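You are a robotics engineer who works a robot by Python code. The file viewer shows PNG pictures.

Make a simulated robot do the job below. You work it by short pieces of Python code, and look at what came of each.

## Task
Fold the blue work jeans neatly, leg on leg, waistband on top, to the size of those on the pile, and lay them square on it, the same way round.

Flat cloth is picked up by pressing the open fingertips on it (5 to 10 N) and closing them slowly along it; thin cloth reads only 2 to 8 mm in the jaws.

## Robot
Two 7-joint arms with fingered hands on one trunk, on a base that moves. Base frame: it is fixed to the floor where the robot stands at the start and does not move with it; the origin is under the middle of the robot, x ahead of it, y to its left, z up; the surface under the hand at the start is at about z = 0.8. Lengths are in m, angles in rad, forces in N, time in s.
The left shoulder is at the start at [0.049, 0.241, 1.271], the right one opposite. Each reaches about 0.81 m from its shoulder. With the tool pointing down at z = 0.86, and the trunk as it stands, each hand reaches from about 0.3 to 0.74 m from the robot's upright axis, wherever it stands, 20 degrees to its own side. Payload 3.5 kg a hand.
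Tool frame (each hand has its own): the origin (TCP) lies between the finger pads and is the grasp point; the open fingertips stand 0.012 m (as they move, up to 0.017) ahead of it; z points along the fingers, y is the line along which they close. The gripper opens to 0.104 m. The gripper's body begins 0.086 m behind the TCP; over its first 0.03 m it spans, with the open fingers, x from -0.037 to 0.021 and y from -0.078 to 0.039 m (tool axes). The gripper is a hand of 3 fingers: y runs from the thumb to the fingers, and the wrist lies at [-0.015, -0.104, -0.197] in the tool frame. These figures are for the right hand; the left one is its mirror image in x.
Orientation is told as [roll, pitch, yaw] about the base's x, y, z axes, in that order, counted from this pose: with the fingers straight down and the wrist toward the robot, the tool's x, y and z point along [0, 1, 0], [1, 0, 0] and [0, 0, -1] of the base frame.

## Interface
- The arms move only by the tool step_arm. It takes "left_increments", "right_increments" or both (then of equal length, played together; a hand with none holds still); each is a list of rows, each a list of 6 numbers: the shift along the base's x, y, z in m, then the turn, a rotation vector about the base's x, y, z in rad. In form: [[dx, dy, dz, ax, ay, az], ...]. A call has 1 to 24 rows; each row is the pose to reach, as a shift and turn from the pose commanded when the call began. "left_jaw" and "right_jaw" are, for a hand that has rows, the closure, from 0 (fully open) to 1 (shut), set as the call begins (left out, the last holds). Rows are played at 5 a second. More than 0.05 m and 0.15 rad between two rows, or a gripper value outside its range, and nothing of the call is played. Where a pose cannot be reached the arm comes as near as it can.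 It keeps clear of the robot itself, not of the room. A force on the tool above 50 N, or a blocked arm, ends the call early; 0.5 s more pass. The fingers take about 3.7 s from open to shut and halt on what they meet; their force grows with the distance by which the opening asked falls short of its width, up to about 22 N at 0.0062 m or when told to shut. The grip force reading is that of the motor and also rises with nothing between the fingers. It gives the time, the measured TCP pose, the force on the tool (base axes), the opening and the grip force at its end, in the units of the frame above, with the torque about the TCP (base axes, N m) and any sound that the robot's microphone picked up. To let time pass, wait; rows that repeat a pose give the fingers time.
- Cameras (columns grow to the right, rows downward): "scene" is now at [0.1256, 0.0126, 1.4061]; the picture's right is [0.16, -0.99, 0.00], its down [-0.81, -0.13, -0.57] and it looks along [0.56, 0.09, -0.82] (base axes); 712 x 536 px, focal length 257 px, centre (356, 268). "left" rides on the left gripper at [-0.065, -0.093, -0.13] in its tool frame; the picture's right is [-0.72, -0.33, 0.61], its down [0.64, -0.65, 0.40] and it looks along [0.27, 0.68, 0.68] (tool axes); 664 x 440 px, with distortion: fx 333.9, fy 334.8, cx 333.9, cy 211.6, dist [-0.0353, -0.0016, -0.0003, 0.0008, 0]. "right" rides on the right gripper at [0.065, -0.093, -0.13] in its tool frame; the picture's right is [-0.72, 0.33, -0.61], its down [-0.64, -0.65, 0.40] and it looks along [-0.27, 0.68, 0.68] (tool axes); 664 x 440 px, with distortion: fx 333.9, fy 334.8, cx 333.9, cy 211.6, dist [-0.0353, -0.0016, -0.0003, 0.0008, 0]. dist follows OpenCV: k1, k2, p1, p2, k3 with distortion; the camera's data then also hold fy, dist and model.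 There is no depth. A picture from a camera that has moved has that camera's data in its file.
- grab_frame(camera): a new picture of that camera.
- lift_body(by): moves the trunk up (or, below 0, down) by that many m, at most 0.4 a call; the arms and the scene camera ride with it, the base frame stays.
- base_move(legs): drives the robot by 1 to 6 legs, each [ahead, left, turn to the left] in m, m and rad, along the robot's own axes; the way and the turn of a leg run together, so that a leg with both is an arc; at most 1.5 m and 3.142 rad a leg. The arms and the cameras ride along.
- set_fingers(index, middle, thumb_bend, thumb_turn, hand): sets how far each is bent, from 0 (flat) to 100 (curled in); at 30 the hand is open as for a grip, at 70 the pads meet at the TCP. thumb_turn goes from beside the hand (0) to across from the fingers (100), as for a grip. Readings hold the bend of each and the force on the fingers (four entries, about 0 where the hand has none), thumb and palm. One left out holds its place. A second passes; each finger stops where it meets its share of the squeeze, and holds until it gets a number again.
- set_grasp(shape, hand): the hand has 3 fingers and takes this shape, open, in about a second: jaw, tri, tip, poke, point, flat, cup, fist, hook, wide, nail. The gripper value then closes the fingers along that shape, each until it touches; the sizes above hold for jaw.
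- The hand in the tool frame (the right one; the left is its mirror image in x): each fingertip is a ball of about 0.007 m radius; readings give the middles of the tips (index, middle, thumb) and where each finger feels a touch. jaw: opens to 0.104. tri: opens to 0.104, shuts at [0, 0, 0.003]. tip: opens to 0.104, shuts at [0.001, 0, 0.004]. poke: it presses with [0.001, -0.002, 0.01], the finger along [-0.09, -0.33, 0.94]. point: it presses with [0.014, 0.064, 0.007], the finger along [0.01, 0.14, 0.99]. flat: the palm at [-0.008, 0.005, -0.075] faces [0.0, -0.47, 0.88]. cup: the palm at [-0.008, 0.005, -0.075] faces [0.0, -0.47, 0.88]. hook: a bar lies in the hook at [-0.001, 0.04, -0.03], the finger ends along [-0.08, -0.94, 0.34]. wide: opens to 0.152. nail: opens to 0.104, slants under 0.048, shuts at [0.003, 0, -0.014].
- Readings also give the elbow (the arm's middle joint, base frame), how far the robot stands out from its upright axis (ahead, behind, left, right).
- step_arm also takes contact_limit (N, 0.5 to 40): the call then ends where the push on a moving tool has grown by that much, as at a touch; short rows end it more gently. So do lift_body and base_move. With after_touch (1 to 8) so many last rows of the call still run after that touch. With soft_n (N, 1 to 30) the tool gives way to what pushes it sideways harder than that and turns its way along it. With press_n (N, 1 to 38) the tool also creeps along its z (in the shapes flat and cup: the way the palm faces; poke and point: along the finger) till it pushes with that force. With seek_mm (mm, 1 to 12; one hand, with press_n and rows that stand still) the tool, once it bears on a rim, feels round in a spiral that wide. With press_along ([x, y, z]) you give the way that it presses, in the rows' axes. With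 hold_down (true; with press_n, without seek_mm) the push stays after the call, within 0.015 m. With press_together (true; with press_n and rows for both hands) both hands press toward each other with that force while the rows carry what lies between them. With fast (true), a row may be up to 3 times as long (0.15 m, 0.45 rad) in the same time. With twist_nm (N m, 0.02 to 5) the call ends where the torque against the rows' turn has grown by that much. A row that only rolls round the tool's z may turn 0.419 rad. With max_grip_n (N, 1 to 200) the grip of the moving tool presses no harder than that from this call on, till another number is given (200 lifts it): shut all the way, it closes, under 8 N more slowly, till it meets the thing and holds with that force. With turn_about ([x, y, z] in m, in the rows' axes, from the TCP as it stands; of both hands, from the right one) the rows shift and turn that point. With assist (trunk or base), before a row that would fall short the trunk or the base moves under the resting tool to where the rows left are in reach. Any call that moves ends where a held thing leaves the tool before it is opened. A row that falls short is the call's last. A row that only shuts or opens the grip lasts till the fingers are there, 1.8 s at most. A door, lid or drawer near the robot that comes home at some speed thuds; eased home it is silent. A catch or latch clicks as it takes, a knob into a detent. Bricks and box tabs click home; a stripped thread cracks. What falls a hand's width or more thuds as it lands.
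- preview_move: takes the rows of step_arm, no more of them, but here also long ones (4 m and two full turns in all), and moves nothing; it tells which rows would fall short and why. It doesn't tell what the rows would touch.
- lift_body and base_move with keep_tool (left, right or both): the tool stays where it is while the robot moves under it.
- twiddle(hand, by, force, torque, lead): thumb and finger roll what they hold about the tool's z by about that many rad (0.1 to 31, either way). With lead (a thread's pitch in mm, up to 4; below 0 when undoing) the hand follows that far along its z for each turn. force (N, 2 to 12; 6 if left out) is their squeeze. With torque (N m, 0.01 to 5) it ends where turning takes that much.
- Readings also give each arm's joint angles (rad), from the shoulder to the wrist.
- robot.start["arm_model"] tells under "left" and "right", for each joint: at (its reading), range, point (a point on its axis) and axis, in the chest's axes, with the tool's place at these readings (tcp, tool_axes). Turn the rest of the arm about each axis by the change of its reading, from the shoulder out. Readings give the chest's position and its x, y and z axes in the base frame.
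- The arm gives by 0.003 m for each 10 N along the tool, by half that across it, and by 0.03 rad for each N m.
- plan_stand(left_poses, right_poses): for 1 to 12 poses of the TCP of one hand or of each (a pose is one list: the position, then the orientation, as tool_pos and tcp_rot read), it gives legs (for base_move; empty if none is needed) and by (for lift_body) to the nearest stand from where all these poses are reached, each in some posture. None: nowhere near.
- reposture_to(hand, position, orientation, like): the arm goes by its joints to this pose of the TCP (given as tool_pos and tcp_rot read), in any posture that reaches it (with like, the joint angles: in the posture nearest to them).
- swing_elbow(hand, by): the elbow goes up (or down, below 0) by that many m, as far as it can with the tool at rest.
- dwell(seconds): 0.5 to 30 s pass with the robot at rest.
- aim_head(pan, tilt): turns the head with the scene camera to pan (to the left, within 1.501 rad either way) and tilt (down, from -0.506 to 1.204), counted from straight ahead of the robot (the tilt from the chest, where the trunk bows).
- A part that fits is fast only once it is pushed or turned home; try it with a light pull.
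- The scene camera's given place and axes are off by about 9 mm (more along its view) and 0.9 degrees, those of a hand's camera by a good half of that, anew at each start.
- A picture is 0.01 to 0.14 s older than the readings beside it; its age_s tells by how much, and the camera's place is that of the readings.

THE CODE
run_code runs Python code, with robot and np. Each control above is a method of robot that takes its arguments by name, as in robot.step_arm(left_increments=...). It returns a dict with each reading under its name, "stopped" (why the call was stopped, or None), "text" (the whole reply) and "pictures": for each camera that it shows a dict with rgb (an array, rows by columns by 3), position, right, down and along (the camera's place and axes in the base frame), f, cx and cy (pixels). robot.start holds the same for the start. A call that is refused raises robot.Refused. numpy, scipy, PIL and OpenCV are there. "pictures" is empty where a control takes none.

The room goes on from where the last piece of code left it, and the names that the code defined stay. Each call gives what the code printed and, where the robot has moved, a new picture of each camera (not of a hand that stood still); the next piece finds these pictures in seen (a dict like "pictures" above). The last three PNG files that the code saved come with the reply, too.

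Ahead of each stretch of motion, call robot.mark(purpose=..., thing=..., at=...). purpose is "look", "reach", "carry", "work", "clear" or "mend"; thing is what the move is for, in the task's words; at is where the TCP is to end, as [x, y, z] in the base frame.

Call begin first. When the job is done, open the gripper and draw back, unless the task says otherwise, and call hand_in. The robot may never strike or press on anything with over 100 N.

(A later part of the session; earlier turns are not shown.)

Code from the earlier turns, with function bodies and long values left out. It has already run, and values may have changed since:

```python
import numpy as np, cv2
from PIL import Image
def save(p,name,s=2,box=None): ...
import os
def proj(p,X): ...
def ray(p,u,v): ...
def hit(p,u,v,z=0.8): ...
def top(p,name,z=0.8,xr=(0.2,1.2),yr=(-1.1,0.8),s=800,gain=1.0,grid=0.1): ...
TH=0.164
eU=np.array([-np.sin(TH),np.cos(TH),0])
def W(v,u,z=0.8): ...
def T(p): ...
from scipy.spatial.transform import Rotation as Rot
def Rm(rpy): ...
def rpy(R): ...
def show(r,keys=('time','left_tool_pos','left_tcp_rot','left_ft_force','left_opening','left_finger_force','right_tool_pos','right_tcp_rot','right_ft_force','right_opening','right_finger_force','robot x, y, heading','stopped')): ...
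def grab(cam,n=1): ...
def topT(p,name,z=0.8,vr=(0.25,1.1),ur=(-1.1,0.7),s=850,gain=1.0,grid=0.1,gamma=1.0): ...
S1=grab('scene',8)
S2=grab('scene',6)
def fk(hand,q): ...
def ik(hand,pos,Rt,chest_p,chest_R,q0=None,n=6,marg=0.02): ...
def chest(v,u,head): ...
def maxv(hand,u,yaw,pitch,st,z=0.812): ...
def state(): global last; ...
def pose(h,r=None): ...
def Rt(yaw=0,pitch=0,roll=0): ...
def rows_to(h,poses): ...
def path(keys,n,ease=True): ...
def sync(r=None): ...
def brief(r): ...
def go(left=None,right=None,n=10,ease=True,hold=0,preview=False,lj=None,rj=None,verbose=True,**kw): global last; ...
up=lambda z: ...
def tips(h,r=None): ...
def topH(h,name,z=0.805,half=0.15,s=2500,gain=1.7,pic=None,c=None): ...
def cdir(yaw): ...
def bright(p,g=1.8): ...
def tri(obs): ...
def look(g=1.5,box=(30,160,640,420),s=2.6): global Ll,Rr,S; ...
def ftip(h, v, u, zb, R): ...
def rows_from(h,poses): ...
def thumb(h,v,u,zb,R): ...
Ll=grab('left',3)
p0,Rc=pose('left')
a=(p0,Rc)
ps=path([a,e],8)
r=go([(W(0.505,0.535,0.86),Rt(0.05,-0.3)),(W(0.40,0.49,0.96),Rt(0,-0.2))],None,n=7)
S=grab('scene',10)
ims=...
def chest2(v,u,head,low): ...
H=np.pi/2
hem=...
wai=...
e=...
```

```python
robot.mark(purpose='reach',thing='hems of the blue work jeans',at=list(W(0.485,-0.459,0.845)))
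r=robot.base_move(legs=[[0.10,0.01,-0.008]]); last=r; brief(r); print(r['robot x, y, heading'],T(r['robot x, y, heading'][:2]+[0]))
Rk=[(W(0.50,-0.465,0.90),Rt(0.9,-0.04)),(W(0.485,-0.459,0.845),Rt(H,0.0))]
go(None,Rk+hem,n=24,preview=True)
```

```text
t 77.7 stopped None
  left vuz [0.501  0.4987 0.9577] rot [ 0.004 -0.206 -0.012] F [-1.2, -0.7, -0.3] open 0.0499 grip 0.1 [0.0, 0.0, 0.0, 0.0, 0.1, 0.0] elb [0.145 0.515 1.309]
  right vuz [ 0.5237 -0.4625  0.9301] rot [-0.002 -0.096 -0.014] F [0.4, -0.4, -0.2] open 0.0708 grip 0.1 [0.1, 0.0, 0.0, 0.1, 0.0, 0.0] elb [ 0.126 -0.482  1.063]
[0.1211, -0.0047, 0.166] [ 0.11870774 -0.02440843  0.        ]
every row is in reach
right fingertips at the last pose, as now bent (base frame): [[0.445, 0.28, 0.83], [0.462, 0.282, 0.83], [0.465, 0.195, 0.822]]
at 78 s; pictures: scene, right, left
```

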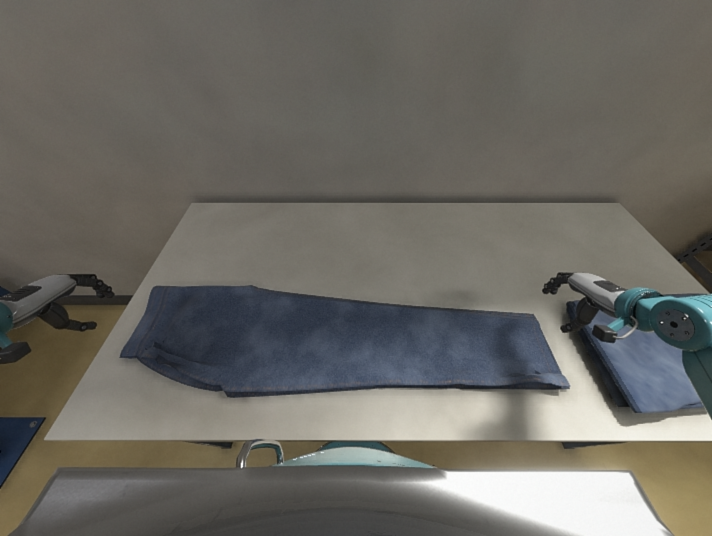

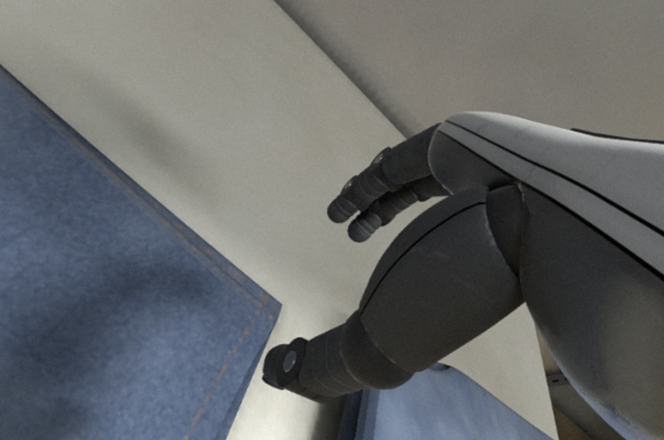

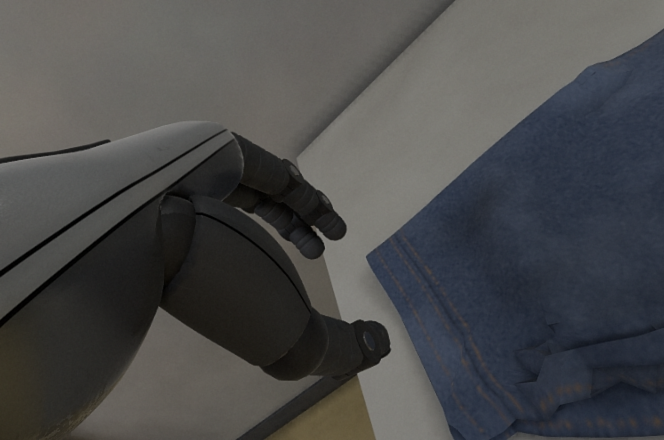

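```python
r=go(None,Rk,n=15,rj=0.52)
print(r['right_joint angles'])
Rr=grab('right',4)
topH('right','c.png',z=0.806,pic=Rr,gain=1.5,s=3000,half=0.16);
```

```text
t 81.1 stopped None
  left vuz [0.5017 0.4987 0.9575] rot [ 0.004 -0.206 -0.012] F [-0.5, -0.5, -0.6] open 0.0499 grip 0.1 [0.0, 0.0, 0.0, 0.0, 0.0, 0.0] elb [0.145 0.515 1.309]
  right vuz [ 0.4859 -0.4587  0.8449] rot [-0.003  0.002  1.569] F [0.1, -1.4, 0.4] open 0.0493 grip 0.2 [0.0, 0.0, 0.0, 0.0, 0.1, 0.1] elb [ 0.232 -0.505  1.096]
[0.26, 0.937, -0.18, 1.283, 1.599, -1.536, -1.752]
at 81 s; pictures: scene, right, c.png
```

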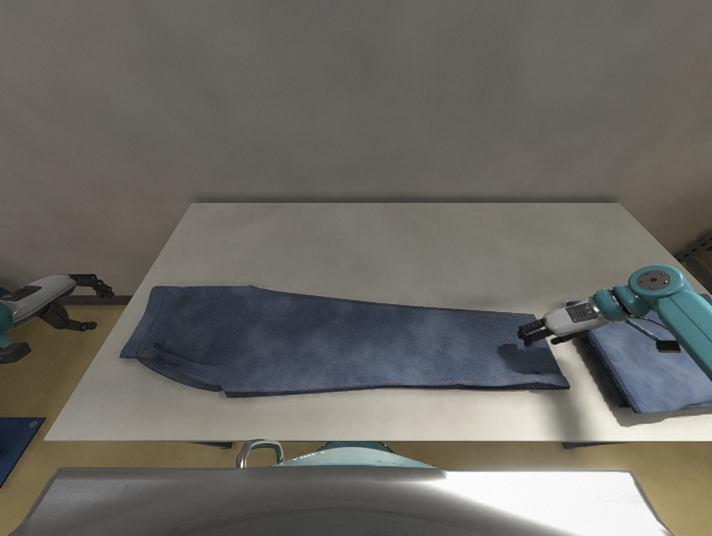

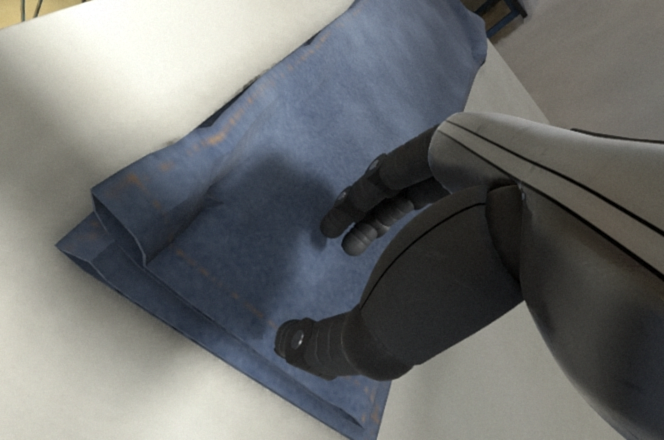

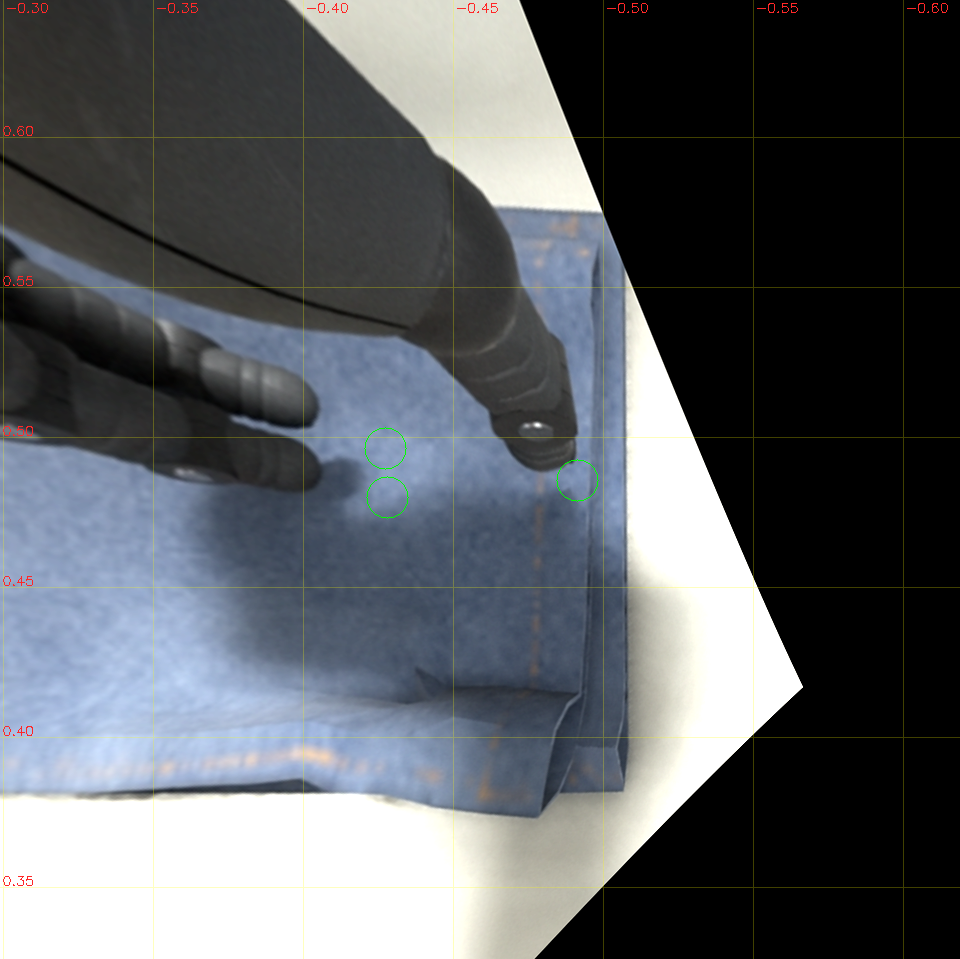

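```python
Rr=grab('right',2)
print([np.round(proj(Rr,t),1) for t in tips('right')])
save(bright(Rr,1.8),'c.png',4,(240,180,420,400))
Rp=Rt(H,-0.08)
e=thumb('right',0.483,-0.508,0.8045,Rp)
robot.mark(purpose='reach',thing='hems of the blue work jeans',at=list(e[0]))
r=go(None,[(e[0]+up(0.012),Rp),e],n=5)
r=go(None,[],n=7,press_n=7)
print(r['right_torque'],np.round([T(t) for t in tips('right')],4))
Rr=grab('right',2); save(bright(Rr,1.6),'a.png',2)
```

```text
[array([335.7, 231.1]), array([355.5, 247.8]), array([300.8, 336.2])]
t 82.5 stopped None
  left vuz [0.5017 0.4986 0.9575] rot [ 0.004 -0.206 -0.012] F [-1.1, -0.5, -0.6] open 0.0499 grip 0.1 [0.0, 0.1, 0.1, 0.0, 0.0, 0.0] elb [0.145 0.515 1.309]
  right vuz [ 0.4834 -0.4748  0.8172] rot [ 0.004 -0.08   1.573] F [0.2, -1.0, 0.8] open 0.0494 grip 0.0 [0.0, 0.0, 0.0, 0.0, 0.1, 0.0] elb [ 0.252 -0.493  1.087]
t 84.5 stopped None
  left vuz [0.5015 0.4989 0.9574] rot [ 0.002 -0.206 -0.012] F [-0.9, -0.6, -0.6] open 0.0499 grip 0.0 [0.0, 0.0, 0.1, 0.1, 0.0, 0.0] elb [0.145 0.515 1.309]
  right vuz [ 0.4838 -0.4747  0.8147] rot [ 0.002 -0.077  1.574] F [-1.1, -0.6, 8.0] open 0.0497 grip 0.0 [0.0, 0.0, 0.1, 0.0, 1.3, 0.0] elb [ 0.253 -0.491  1.087]
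[-0.12, 0.0, 0.0] [[ 0.4775 -0.4425  0.8117]
 [ 0.494  -0.443   0.8128]
 [ 0.4839 -0.5067  0.8088]]
at 84 s; pictures: scene, right, c.png, a.png
```

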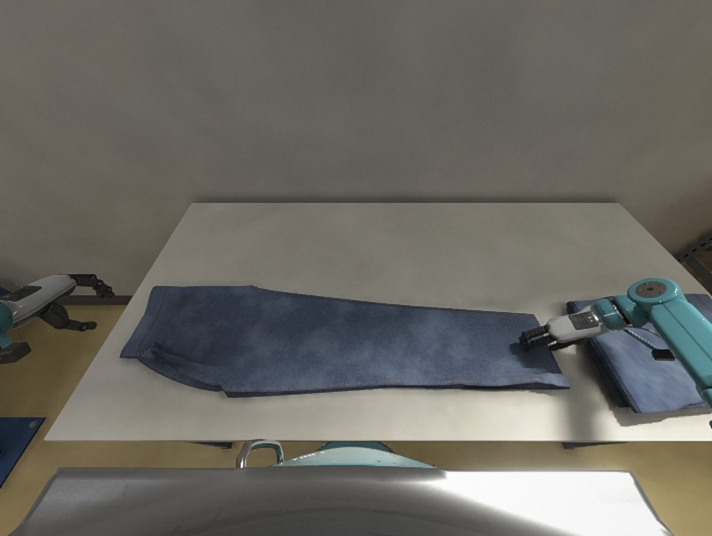

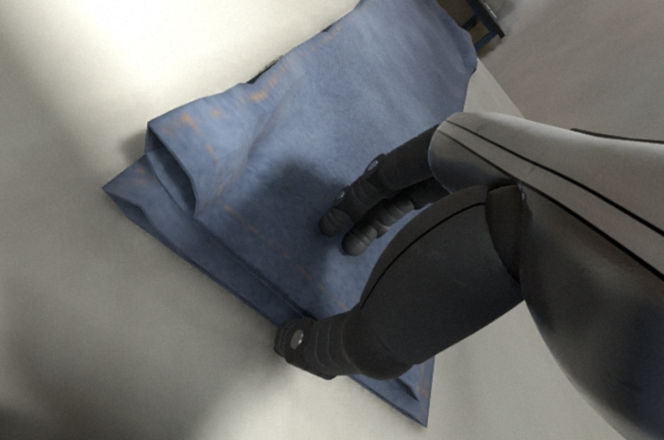

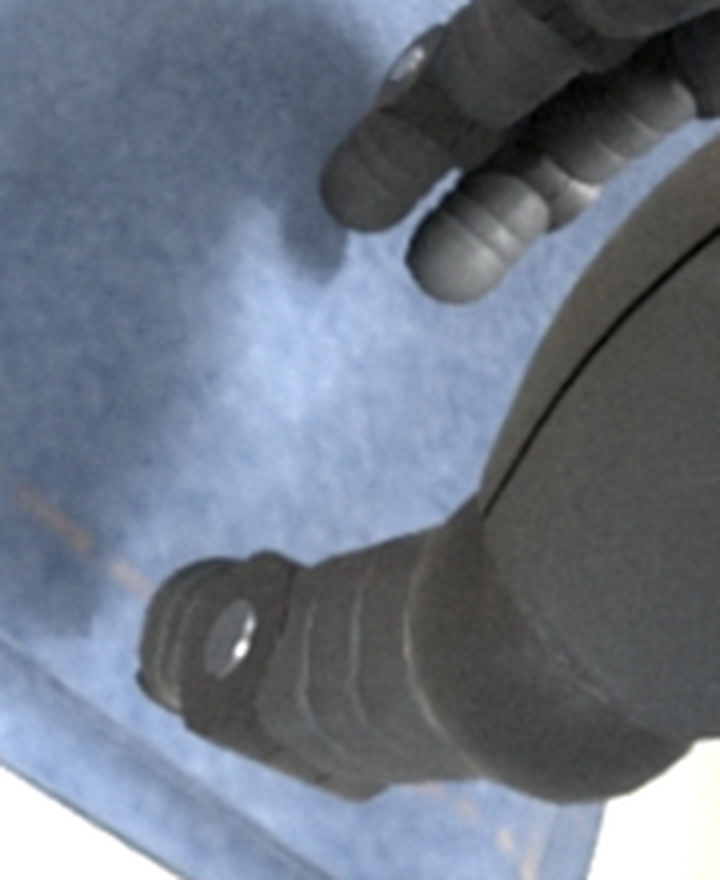

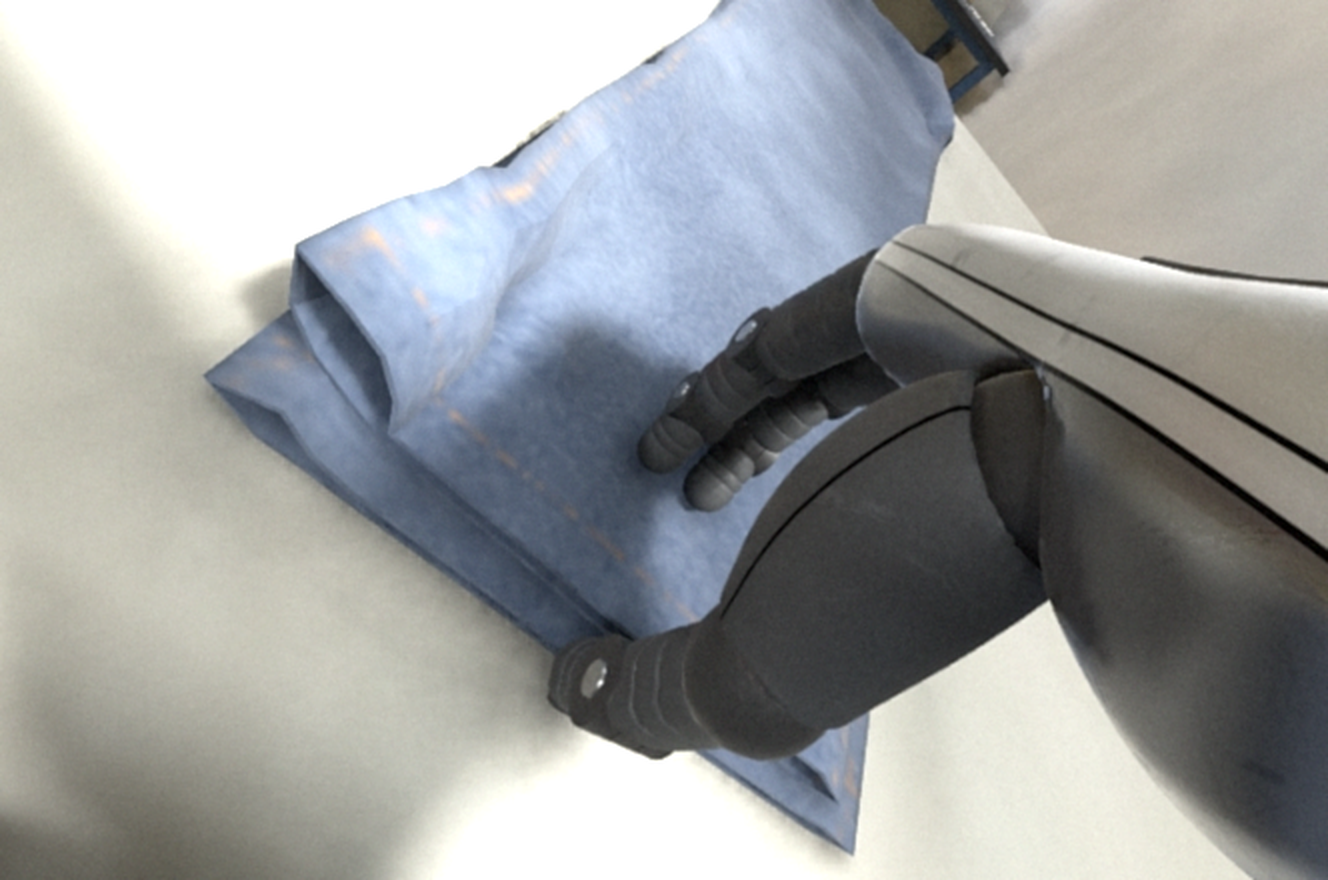

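```python
robot.mark(purpose='work',thing='hems of the blue work jeans',at=list(W(0.484,-0.455,0.815)))
pr,_=pose('right')
r=go(None,[(pr+0.02*eU,Rt(H,-0.14))],n=8,hold=4,ease=False,press_n=7,rj=1.0)
print(r['right_torque'],np.round([T(t) for t in tips('right')],4),r['right_fingertips'])
Rr=grab('right',2); save(bright(Rr,1.6),'a.png',2)
```

```text
t 87.4 stopped None
  left vuz [0.5017 0.4989 0.9574] rot [ 0.004 -0.206 -0.012] F [-1.0, -0.4, -0.4] open 0.0499 grip 0.1 [0.1, 0.0, 0.0, 0.1, 0.1, 0.0] elb [0.145 0.515 1.309]
  right vuz [ 0.484  -0.4543  0.8153] rot [-0.004 -0.145  1.573] F [0.6, 0.2, 4.0] open 0.0058 grip 22.1 [0.1, 0.1, 0.1, 0.0, 0.0, 0.2] elb [ 0.252 -0.487  1.08 ]
[0.11, 0.01, -0.02] [[ 0.4791 -0.4486  0.8122]
 [ 0.4941 -0.4491  0.8136]
 [ 0.4847 -0.4678  0.8115]] [[0.0049, 0.0052, 0.0039], [-0.0101, 0.0049, 0.0025], [-0.0006, -0.0139, 0.0018]]
at 88 s; pictures: scene, right, a.png
```

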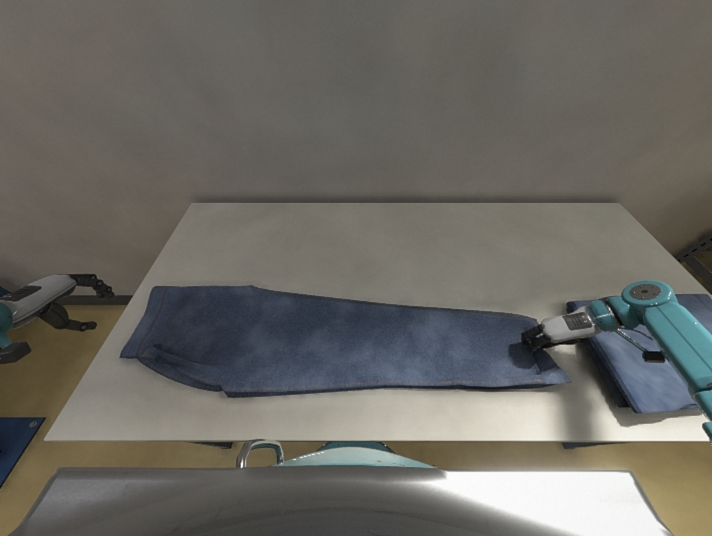

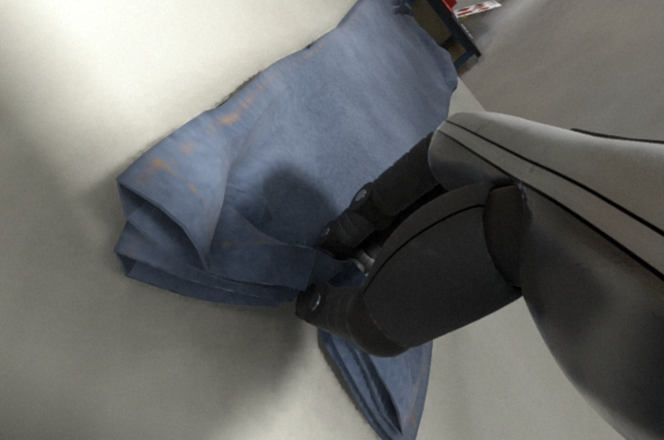

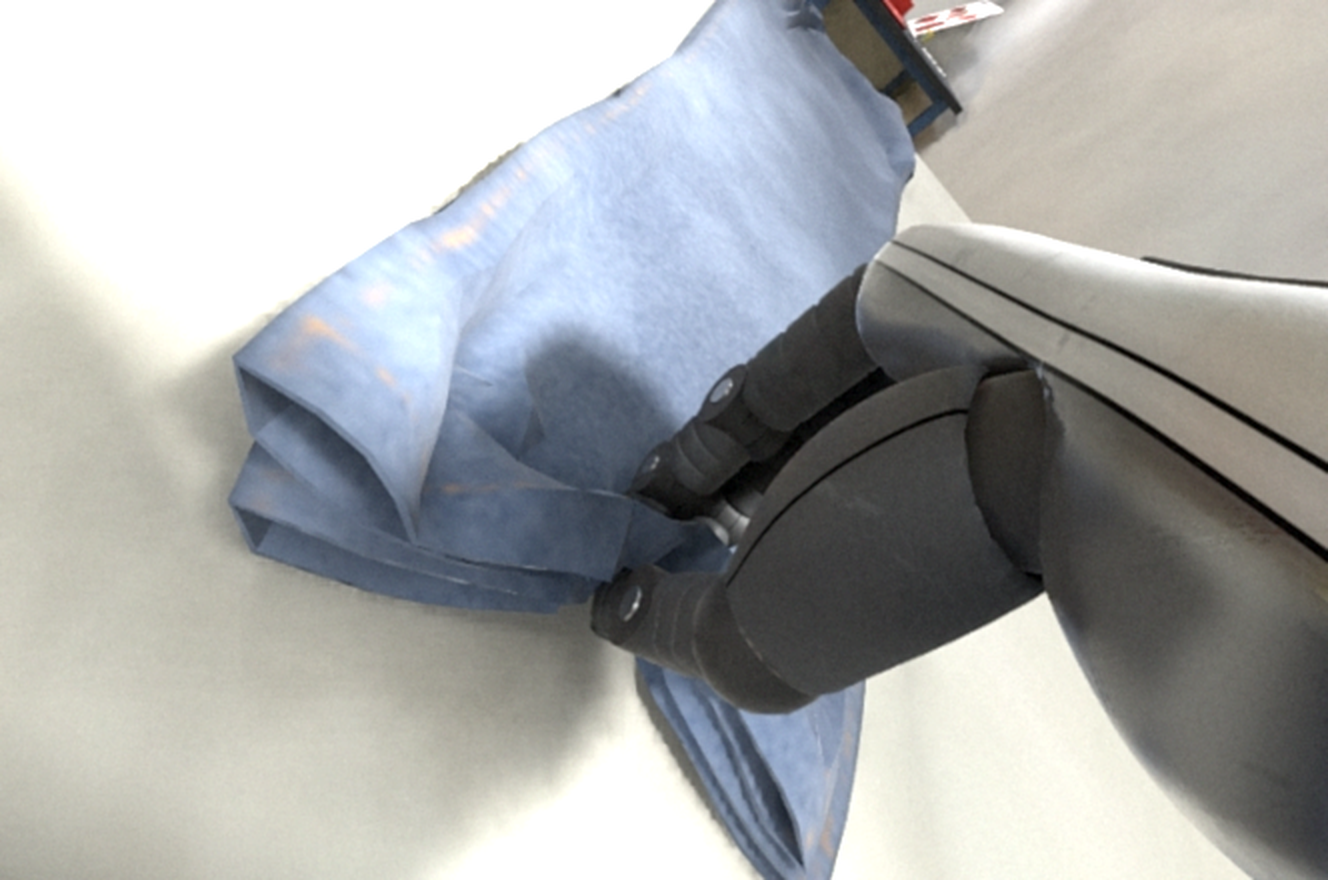

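```python
robot.mark(purpose='work',thing='hems of the blue work jeans',at=list(W(0.486,-0.33,0.96)))
r=go(None,[(W(0.484,-0.435,0.865),Rt(H,-0.08)),(W(0.485,-0.39,0.92),Rt(H,0.03)),(W(0.486,-0.33,0.965),Rt(H,0.15))],n=9)
look(box=(100,200,712,460))
```

```text
t 89.8 stopped None
  left vuz [0.5016 0.4986 0.9575] rot [ 0.004 -0.206 -0.012] F [-0.4, -0.9, -0.1] open 0.0499 grip 0.1 [0.0, 0.1, 0.0, 0.0, 0.1, 0.0] elb [0.145 0.515 1.309]
  right vuz [ 0.4848 -0.33    0.9628] rot [0.004 0.148 1.564] F [0.8, -1.6, -1.2] open 0.0 grip 22.0 [0.1, 0.0, 0.0, 0.0, 0.0, 0.0] elb [ 0.248 -0.508  1.108]
at 91 s; pictures: scene, right, a.png, b.png
```

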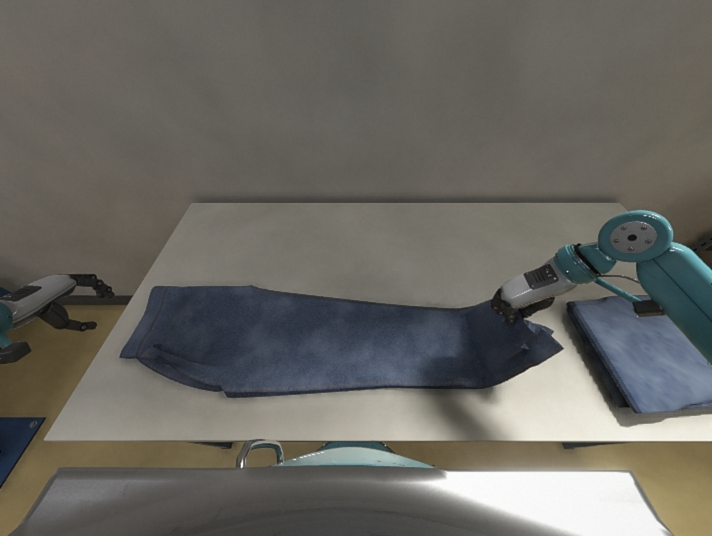

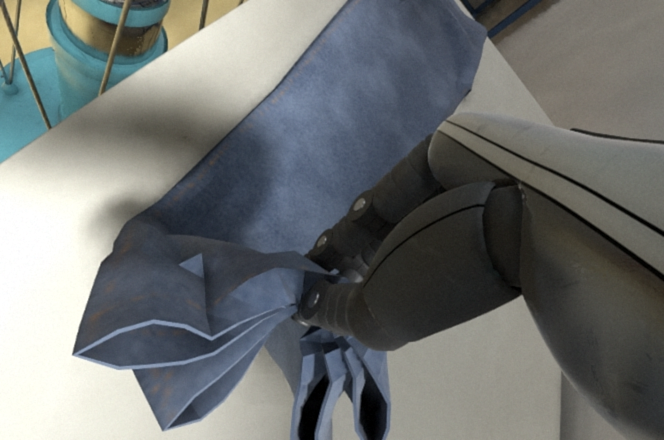

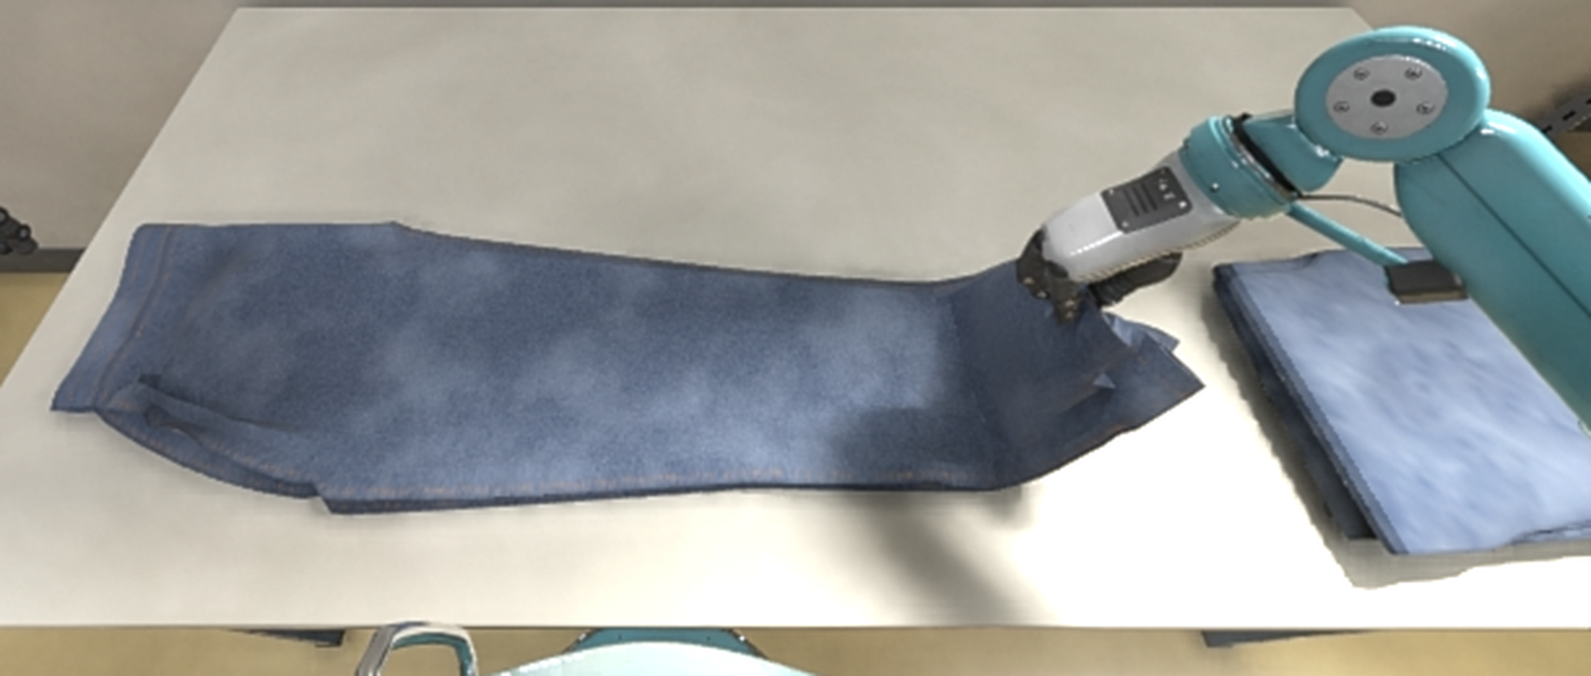

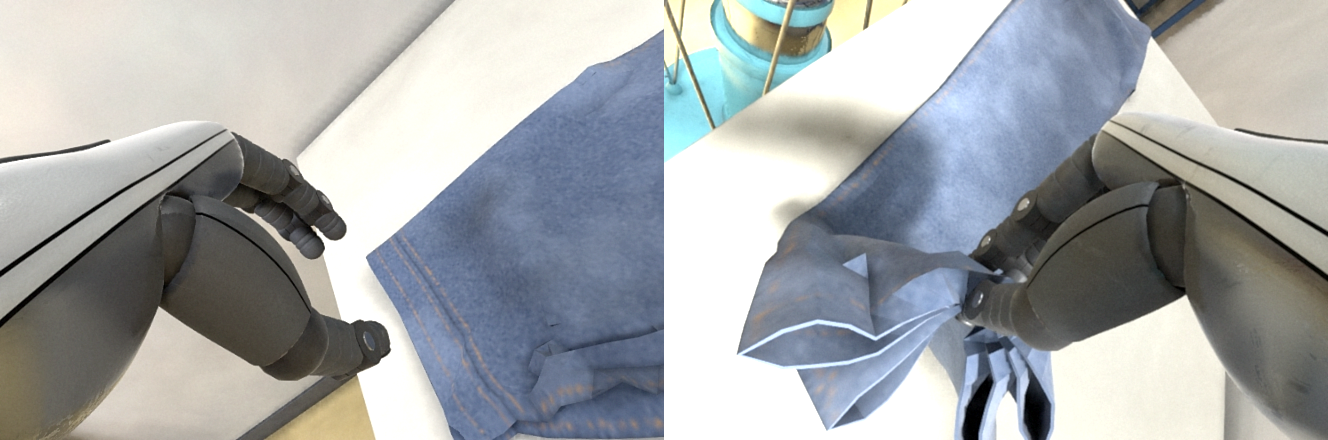

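```python
robot.mark(purpose='work',thing='hems of the blue work jeans',at=list(W(0.487,0.0,0.93)))
r=go(None,[(W(0.486,-0.265,1.0),Rt(H,0.42))],n=4)
r=robot.base_move(legs=[[0,0.16,0]]); last=r; brief(r); print(T(r['robot x, y, heading'][:2]+[0]),r['robot x, y, heading'])
Rk=[(W(0.486,-0.04,0.965),Rt(H,0.75)),(W(0.486,0.015,0.91),Rt(H,0.95))]
go(None,Rk+[(W(0.486,0.05,0.852),Rt(H,1.0))],n=12,preview=True)
look(box=(100,200,712,460))
```

```text
t 92.2 stopped None
  left vuz [0.5018 0.4985 0.9575] rot [ 0.004 -0.206 -0.012] F [-0.6, -0.1, -0.3] open 0.0499 grip 0.1 [0.1, 0.0, 0.0, 0.0, 0.0, 0.0] elb [0.145 0.515 1.309]
  right vuz [ 0.4865 -0.2655  1.0006] rot [-0.002  0.422  1.571] F [1.5, -0.7, -1.0] open 0.0 grip 22.1 [0.0, 0.0, 0.1, 0.1, 0.1, 0.0] elb [ 0.33  -0.475  1.12 ]
t 94.1 stopped None
  left vuz [0.5013 0.6578 0.957 ] rot [ 0.002 -0.206 -0.01 ] F [-1.0, -0.8, -0.4] open 0.0499 grip 0.1 [0.0, 0.1, 0.0, 0.0, 0.1, 0.0] elb [0.145 0.673 1.309]
  right vuz [ 0.4863 -0.1063  1.0008] rot [-0.002  0.422  1.571] F [1.1, -0.3, -1.7] open 0.0 grip 22.0 [0.0, 0.1, 0.0, 0.0, 0.0, 0.0] elb [ 0.329 -0.317  1.12 ]
[0.11926427 0.13514153 0.        ] [0.0956, 0.1528, 0.17]
every row is in reach
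right fingertips at the last pose, as now bent (base frame): [[0.466, 0.124, 0.849], [0.485, 0.127, 0.85], [0.474, 0.116, 0.863]]
at 96 s; pictures: scene, right, left, a.png, b.png
```

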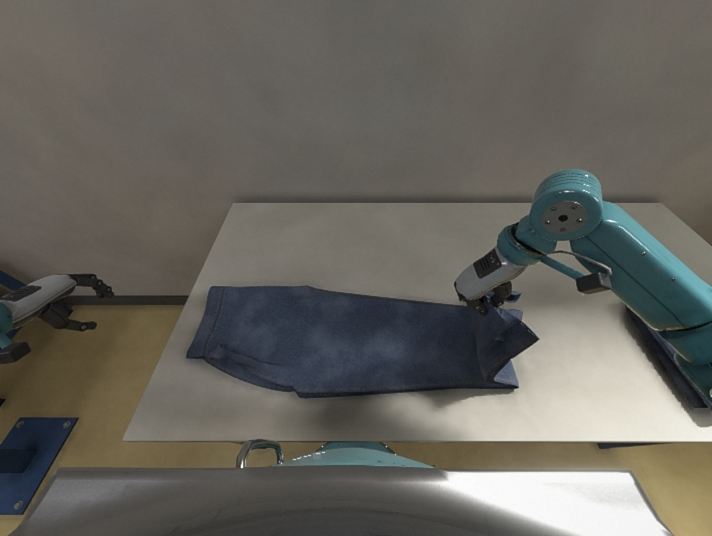

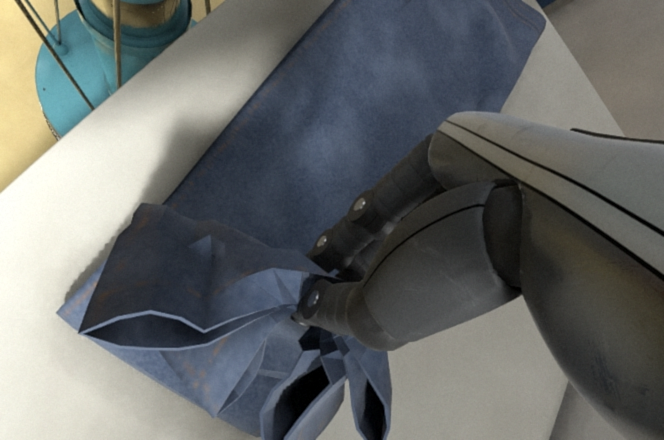

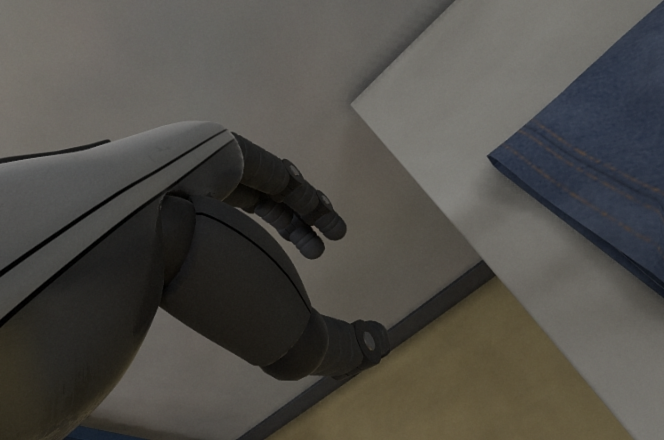

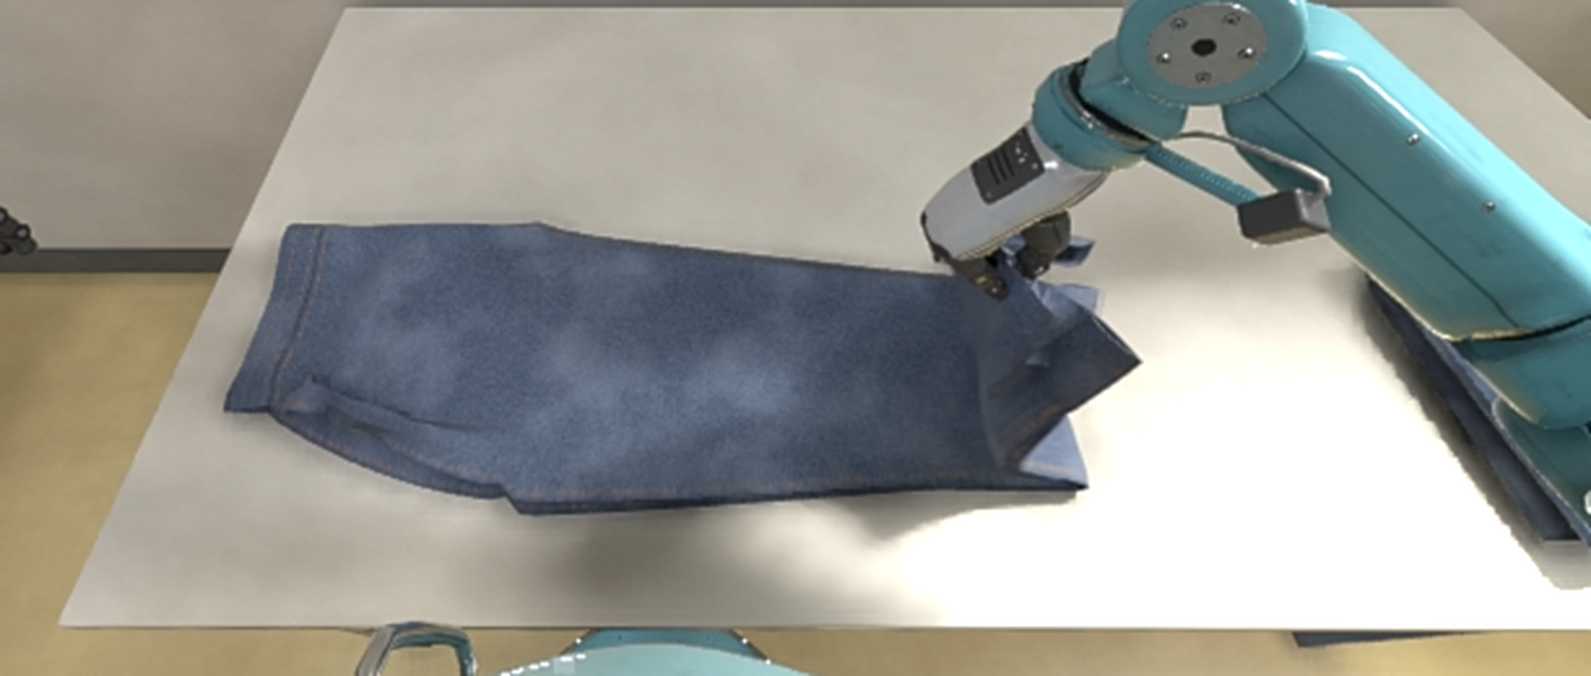

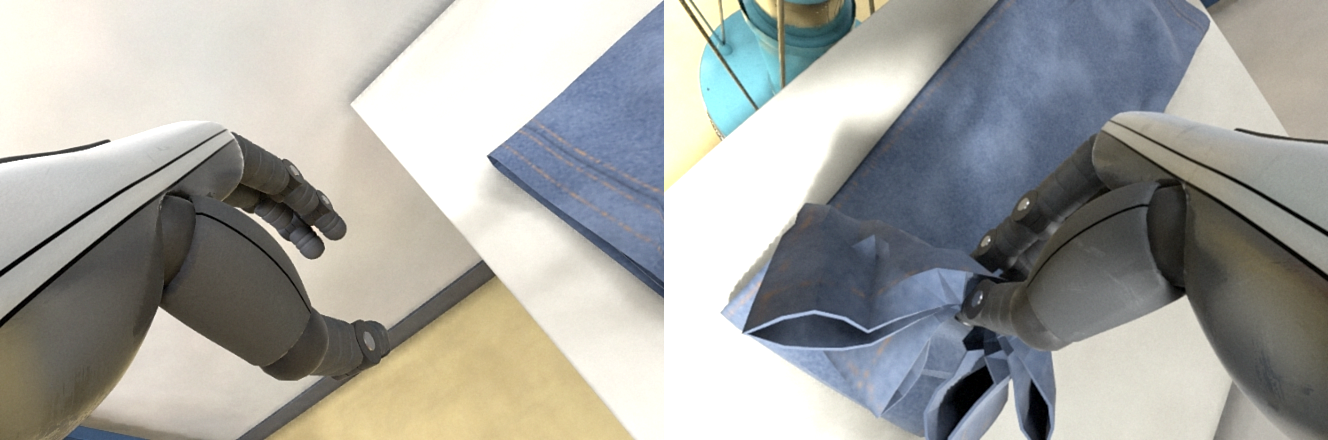

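```python
robot.mark(purpose='work',thing='hems of the blue work jeans',at=list(W(0.486,0.045,0.865)))
Rk=[(W(0.486,-0.045,0.97),Rt(H,0.85)),(W(0.486,0.01,0.92),Rt(H,1.15)),(W(0.486,0.045,0.865),Rt(H,1.25))]
go(None,Rk,n=12,preview=True)
r=go(None,Rk,n=12)
look(box=(100,200,712,460))
topT(S,'c.png',gain=1.5,z=0.81,s=1500,ur=(-0.35,0.6),vr=(0.3,0.75),grid=0.05);
```

```text
every row is in reach
right fingertips at the last pose, as now bent (base frame): [[0.467, 0.119, 0.863], [0.485, 0.121, 0.864], [0.475, 0.115, 0.879]]
t 98.9 stopped None
  left vuz [0.5014 0.6578 0.9574] rot [ 0.003 -0.206 -0.01 ] F [-0.6, -0.5, -0.2] open 0.0499 grip 0.1 [0.0, 0.0, 0.1, 0.1, 0.0, 0.0] elb [0.145 0.674 1.309]
  right vuz [0.4862 0.0447 0.8651] rot [0.    1.25  1.566] F [1.2, 0.7, 1.4] open 0.0 grip 21.9 [0.0, 0.0, 0.0, 0.1, 0.0, 0.1] elb [ 0.428 -0.055  1.12 ]
at 102 s; pictures: scene, right, a.png, b.png, c.png
```

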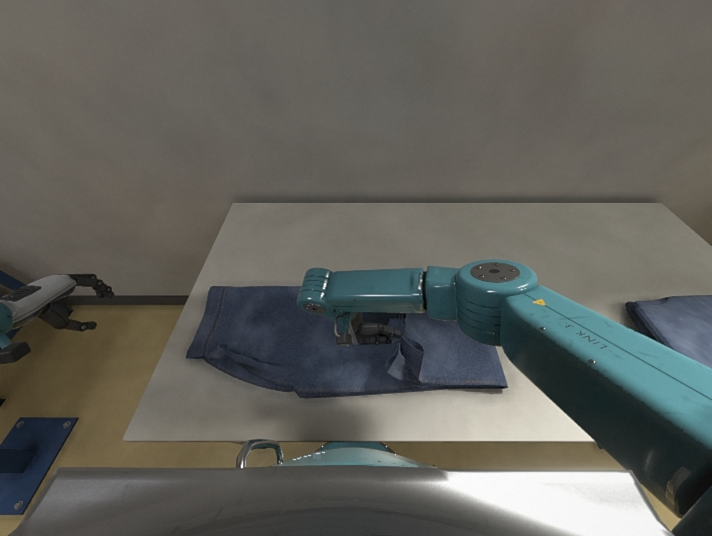

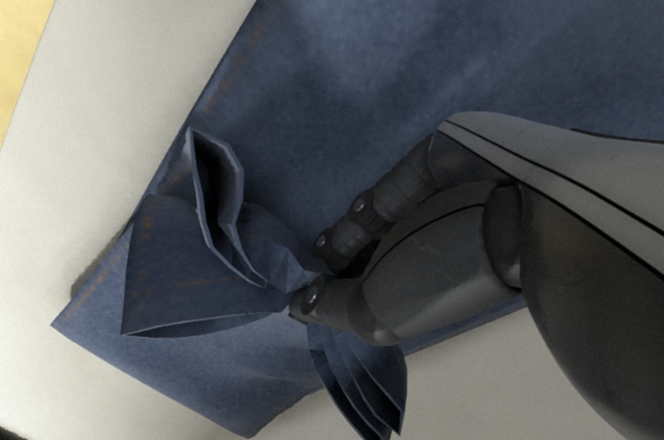

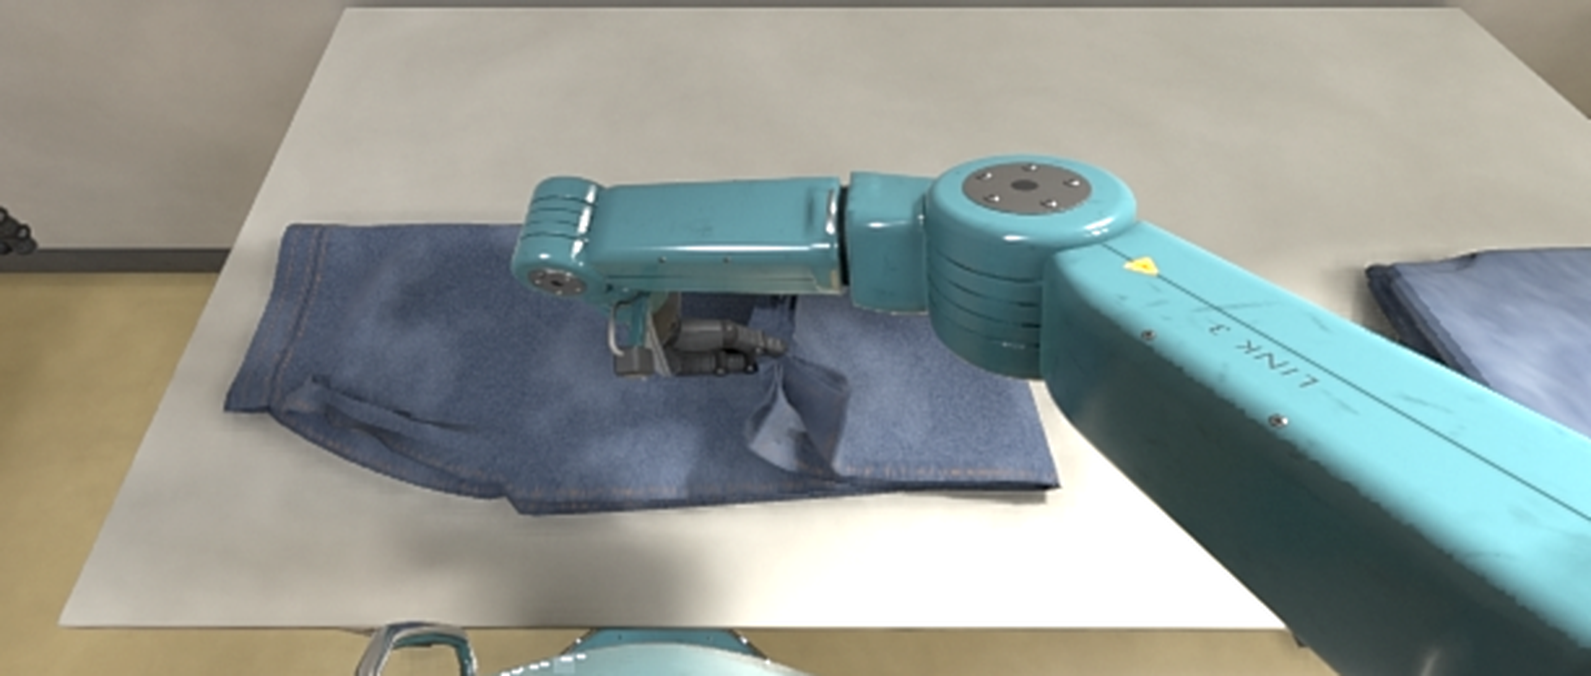

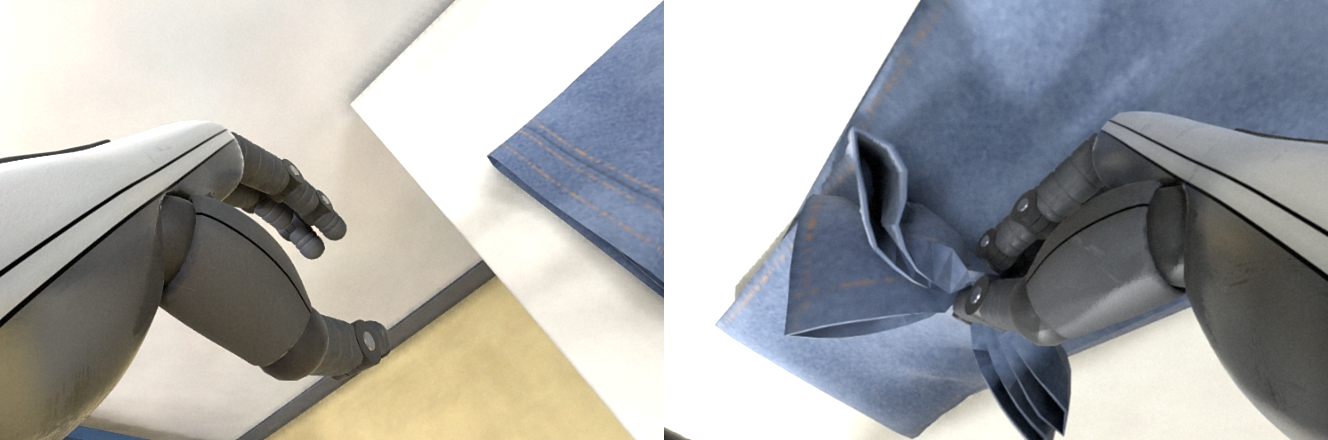

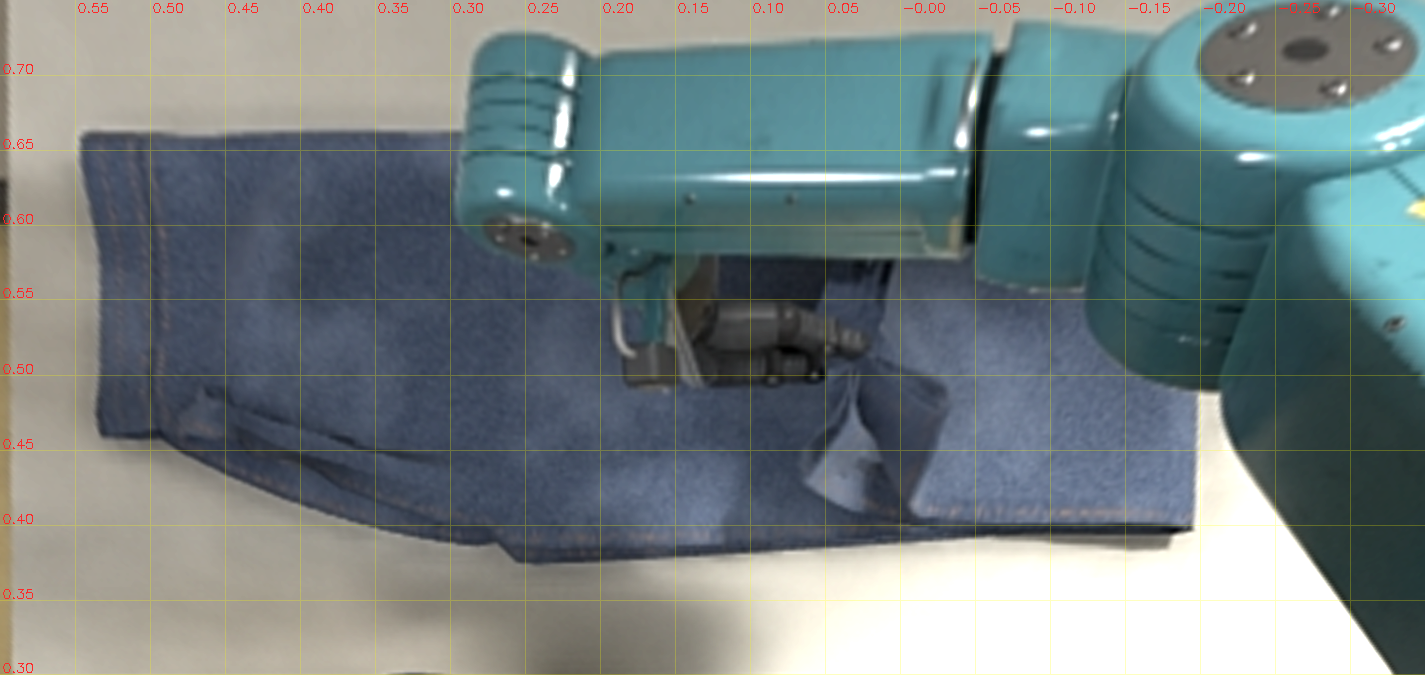

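```python
robot.mark(purpose='clear',thing='hems of the blue work jeans',at=list(W(0.486,0.12,0.87)))
r=go(None,[(W(0.486,0.06,0.86),Rt(H,1.25))],n=3)
r=go(None,[(W(0.486,0.07,0.864),Rt(H,1.22)),(W(0.486,0.12,0.87),Rt(H,1.05))],n=9,rj=0.62)
look(box=(100,200,712,460))
```

```text
t 103.2 stopped None
  left vuz [0.5016 0.6575 0.9575] rot [ 0.004 -0.206 -0.012] F [-0.7, -0.5, -0.5] open 0.0499 grip 0.0 [0.0, 0.1, 0.1, 0.1, 0.0, 0.0] elb [0.145 0.674 1.309]
  right vuz [0.4858 0.0597 0.8595] rot [-0.002  1.25   1.574] F [2.0, -0.2, 0.0] open 0.0 grip 22.2 [0.0, 0.0, 0.1, 0.1, 0.1, 0.0] elb [ 0.418 -0.039  1.111]
t 105.7 stopped None
  left vuz [0.5013 0.6578 0.9574] rot [ 0.004 -0.206 -0.012] F [-0.8, -0.5, -0.5] open 0.0499 grip 0.2 [0.1, 0.1, 0.0, 0.0, 0.0, 0.0] elb [0.145 0.674 1.309]
  right vuz [0.486  0.1208 0.8704] rot [0.    1.051 1.567] F [2.3, -0.1, 0.7] open 0.041 grip 0.1 [0.0, 0.0, 0.1, 0.0, 0.0, 0.1] elb [ 0.418 -0.021  1.119]
at 106 s; pictures: scene, right, a.png, b.png
```

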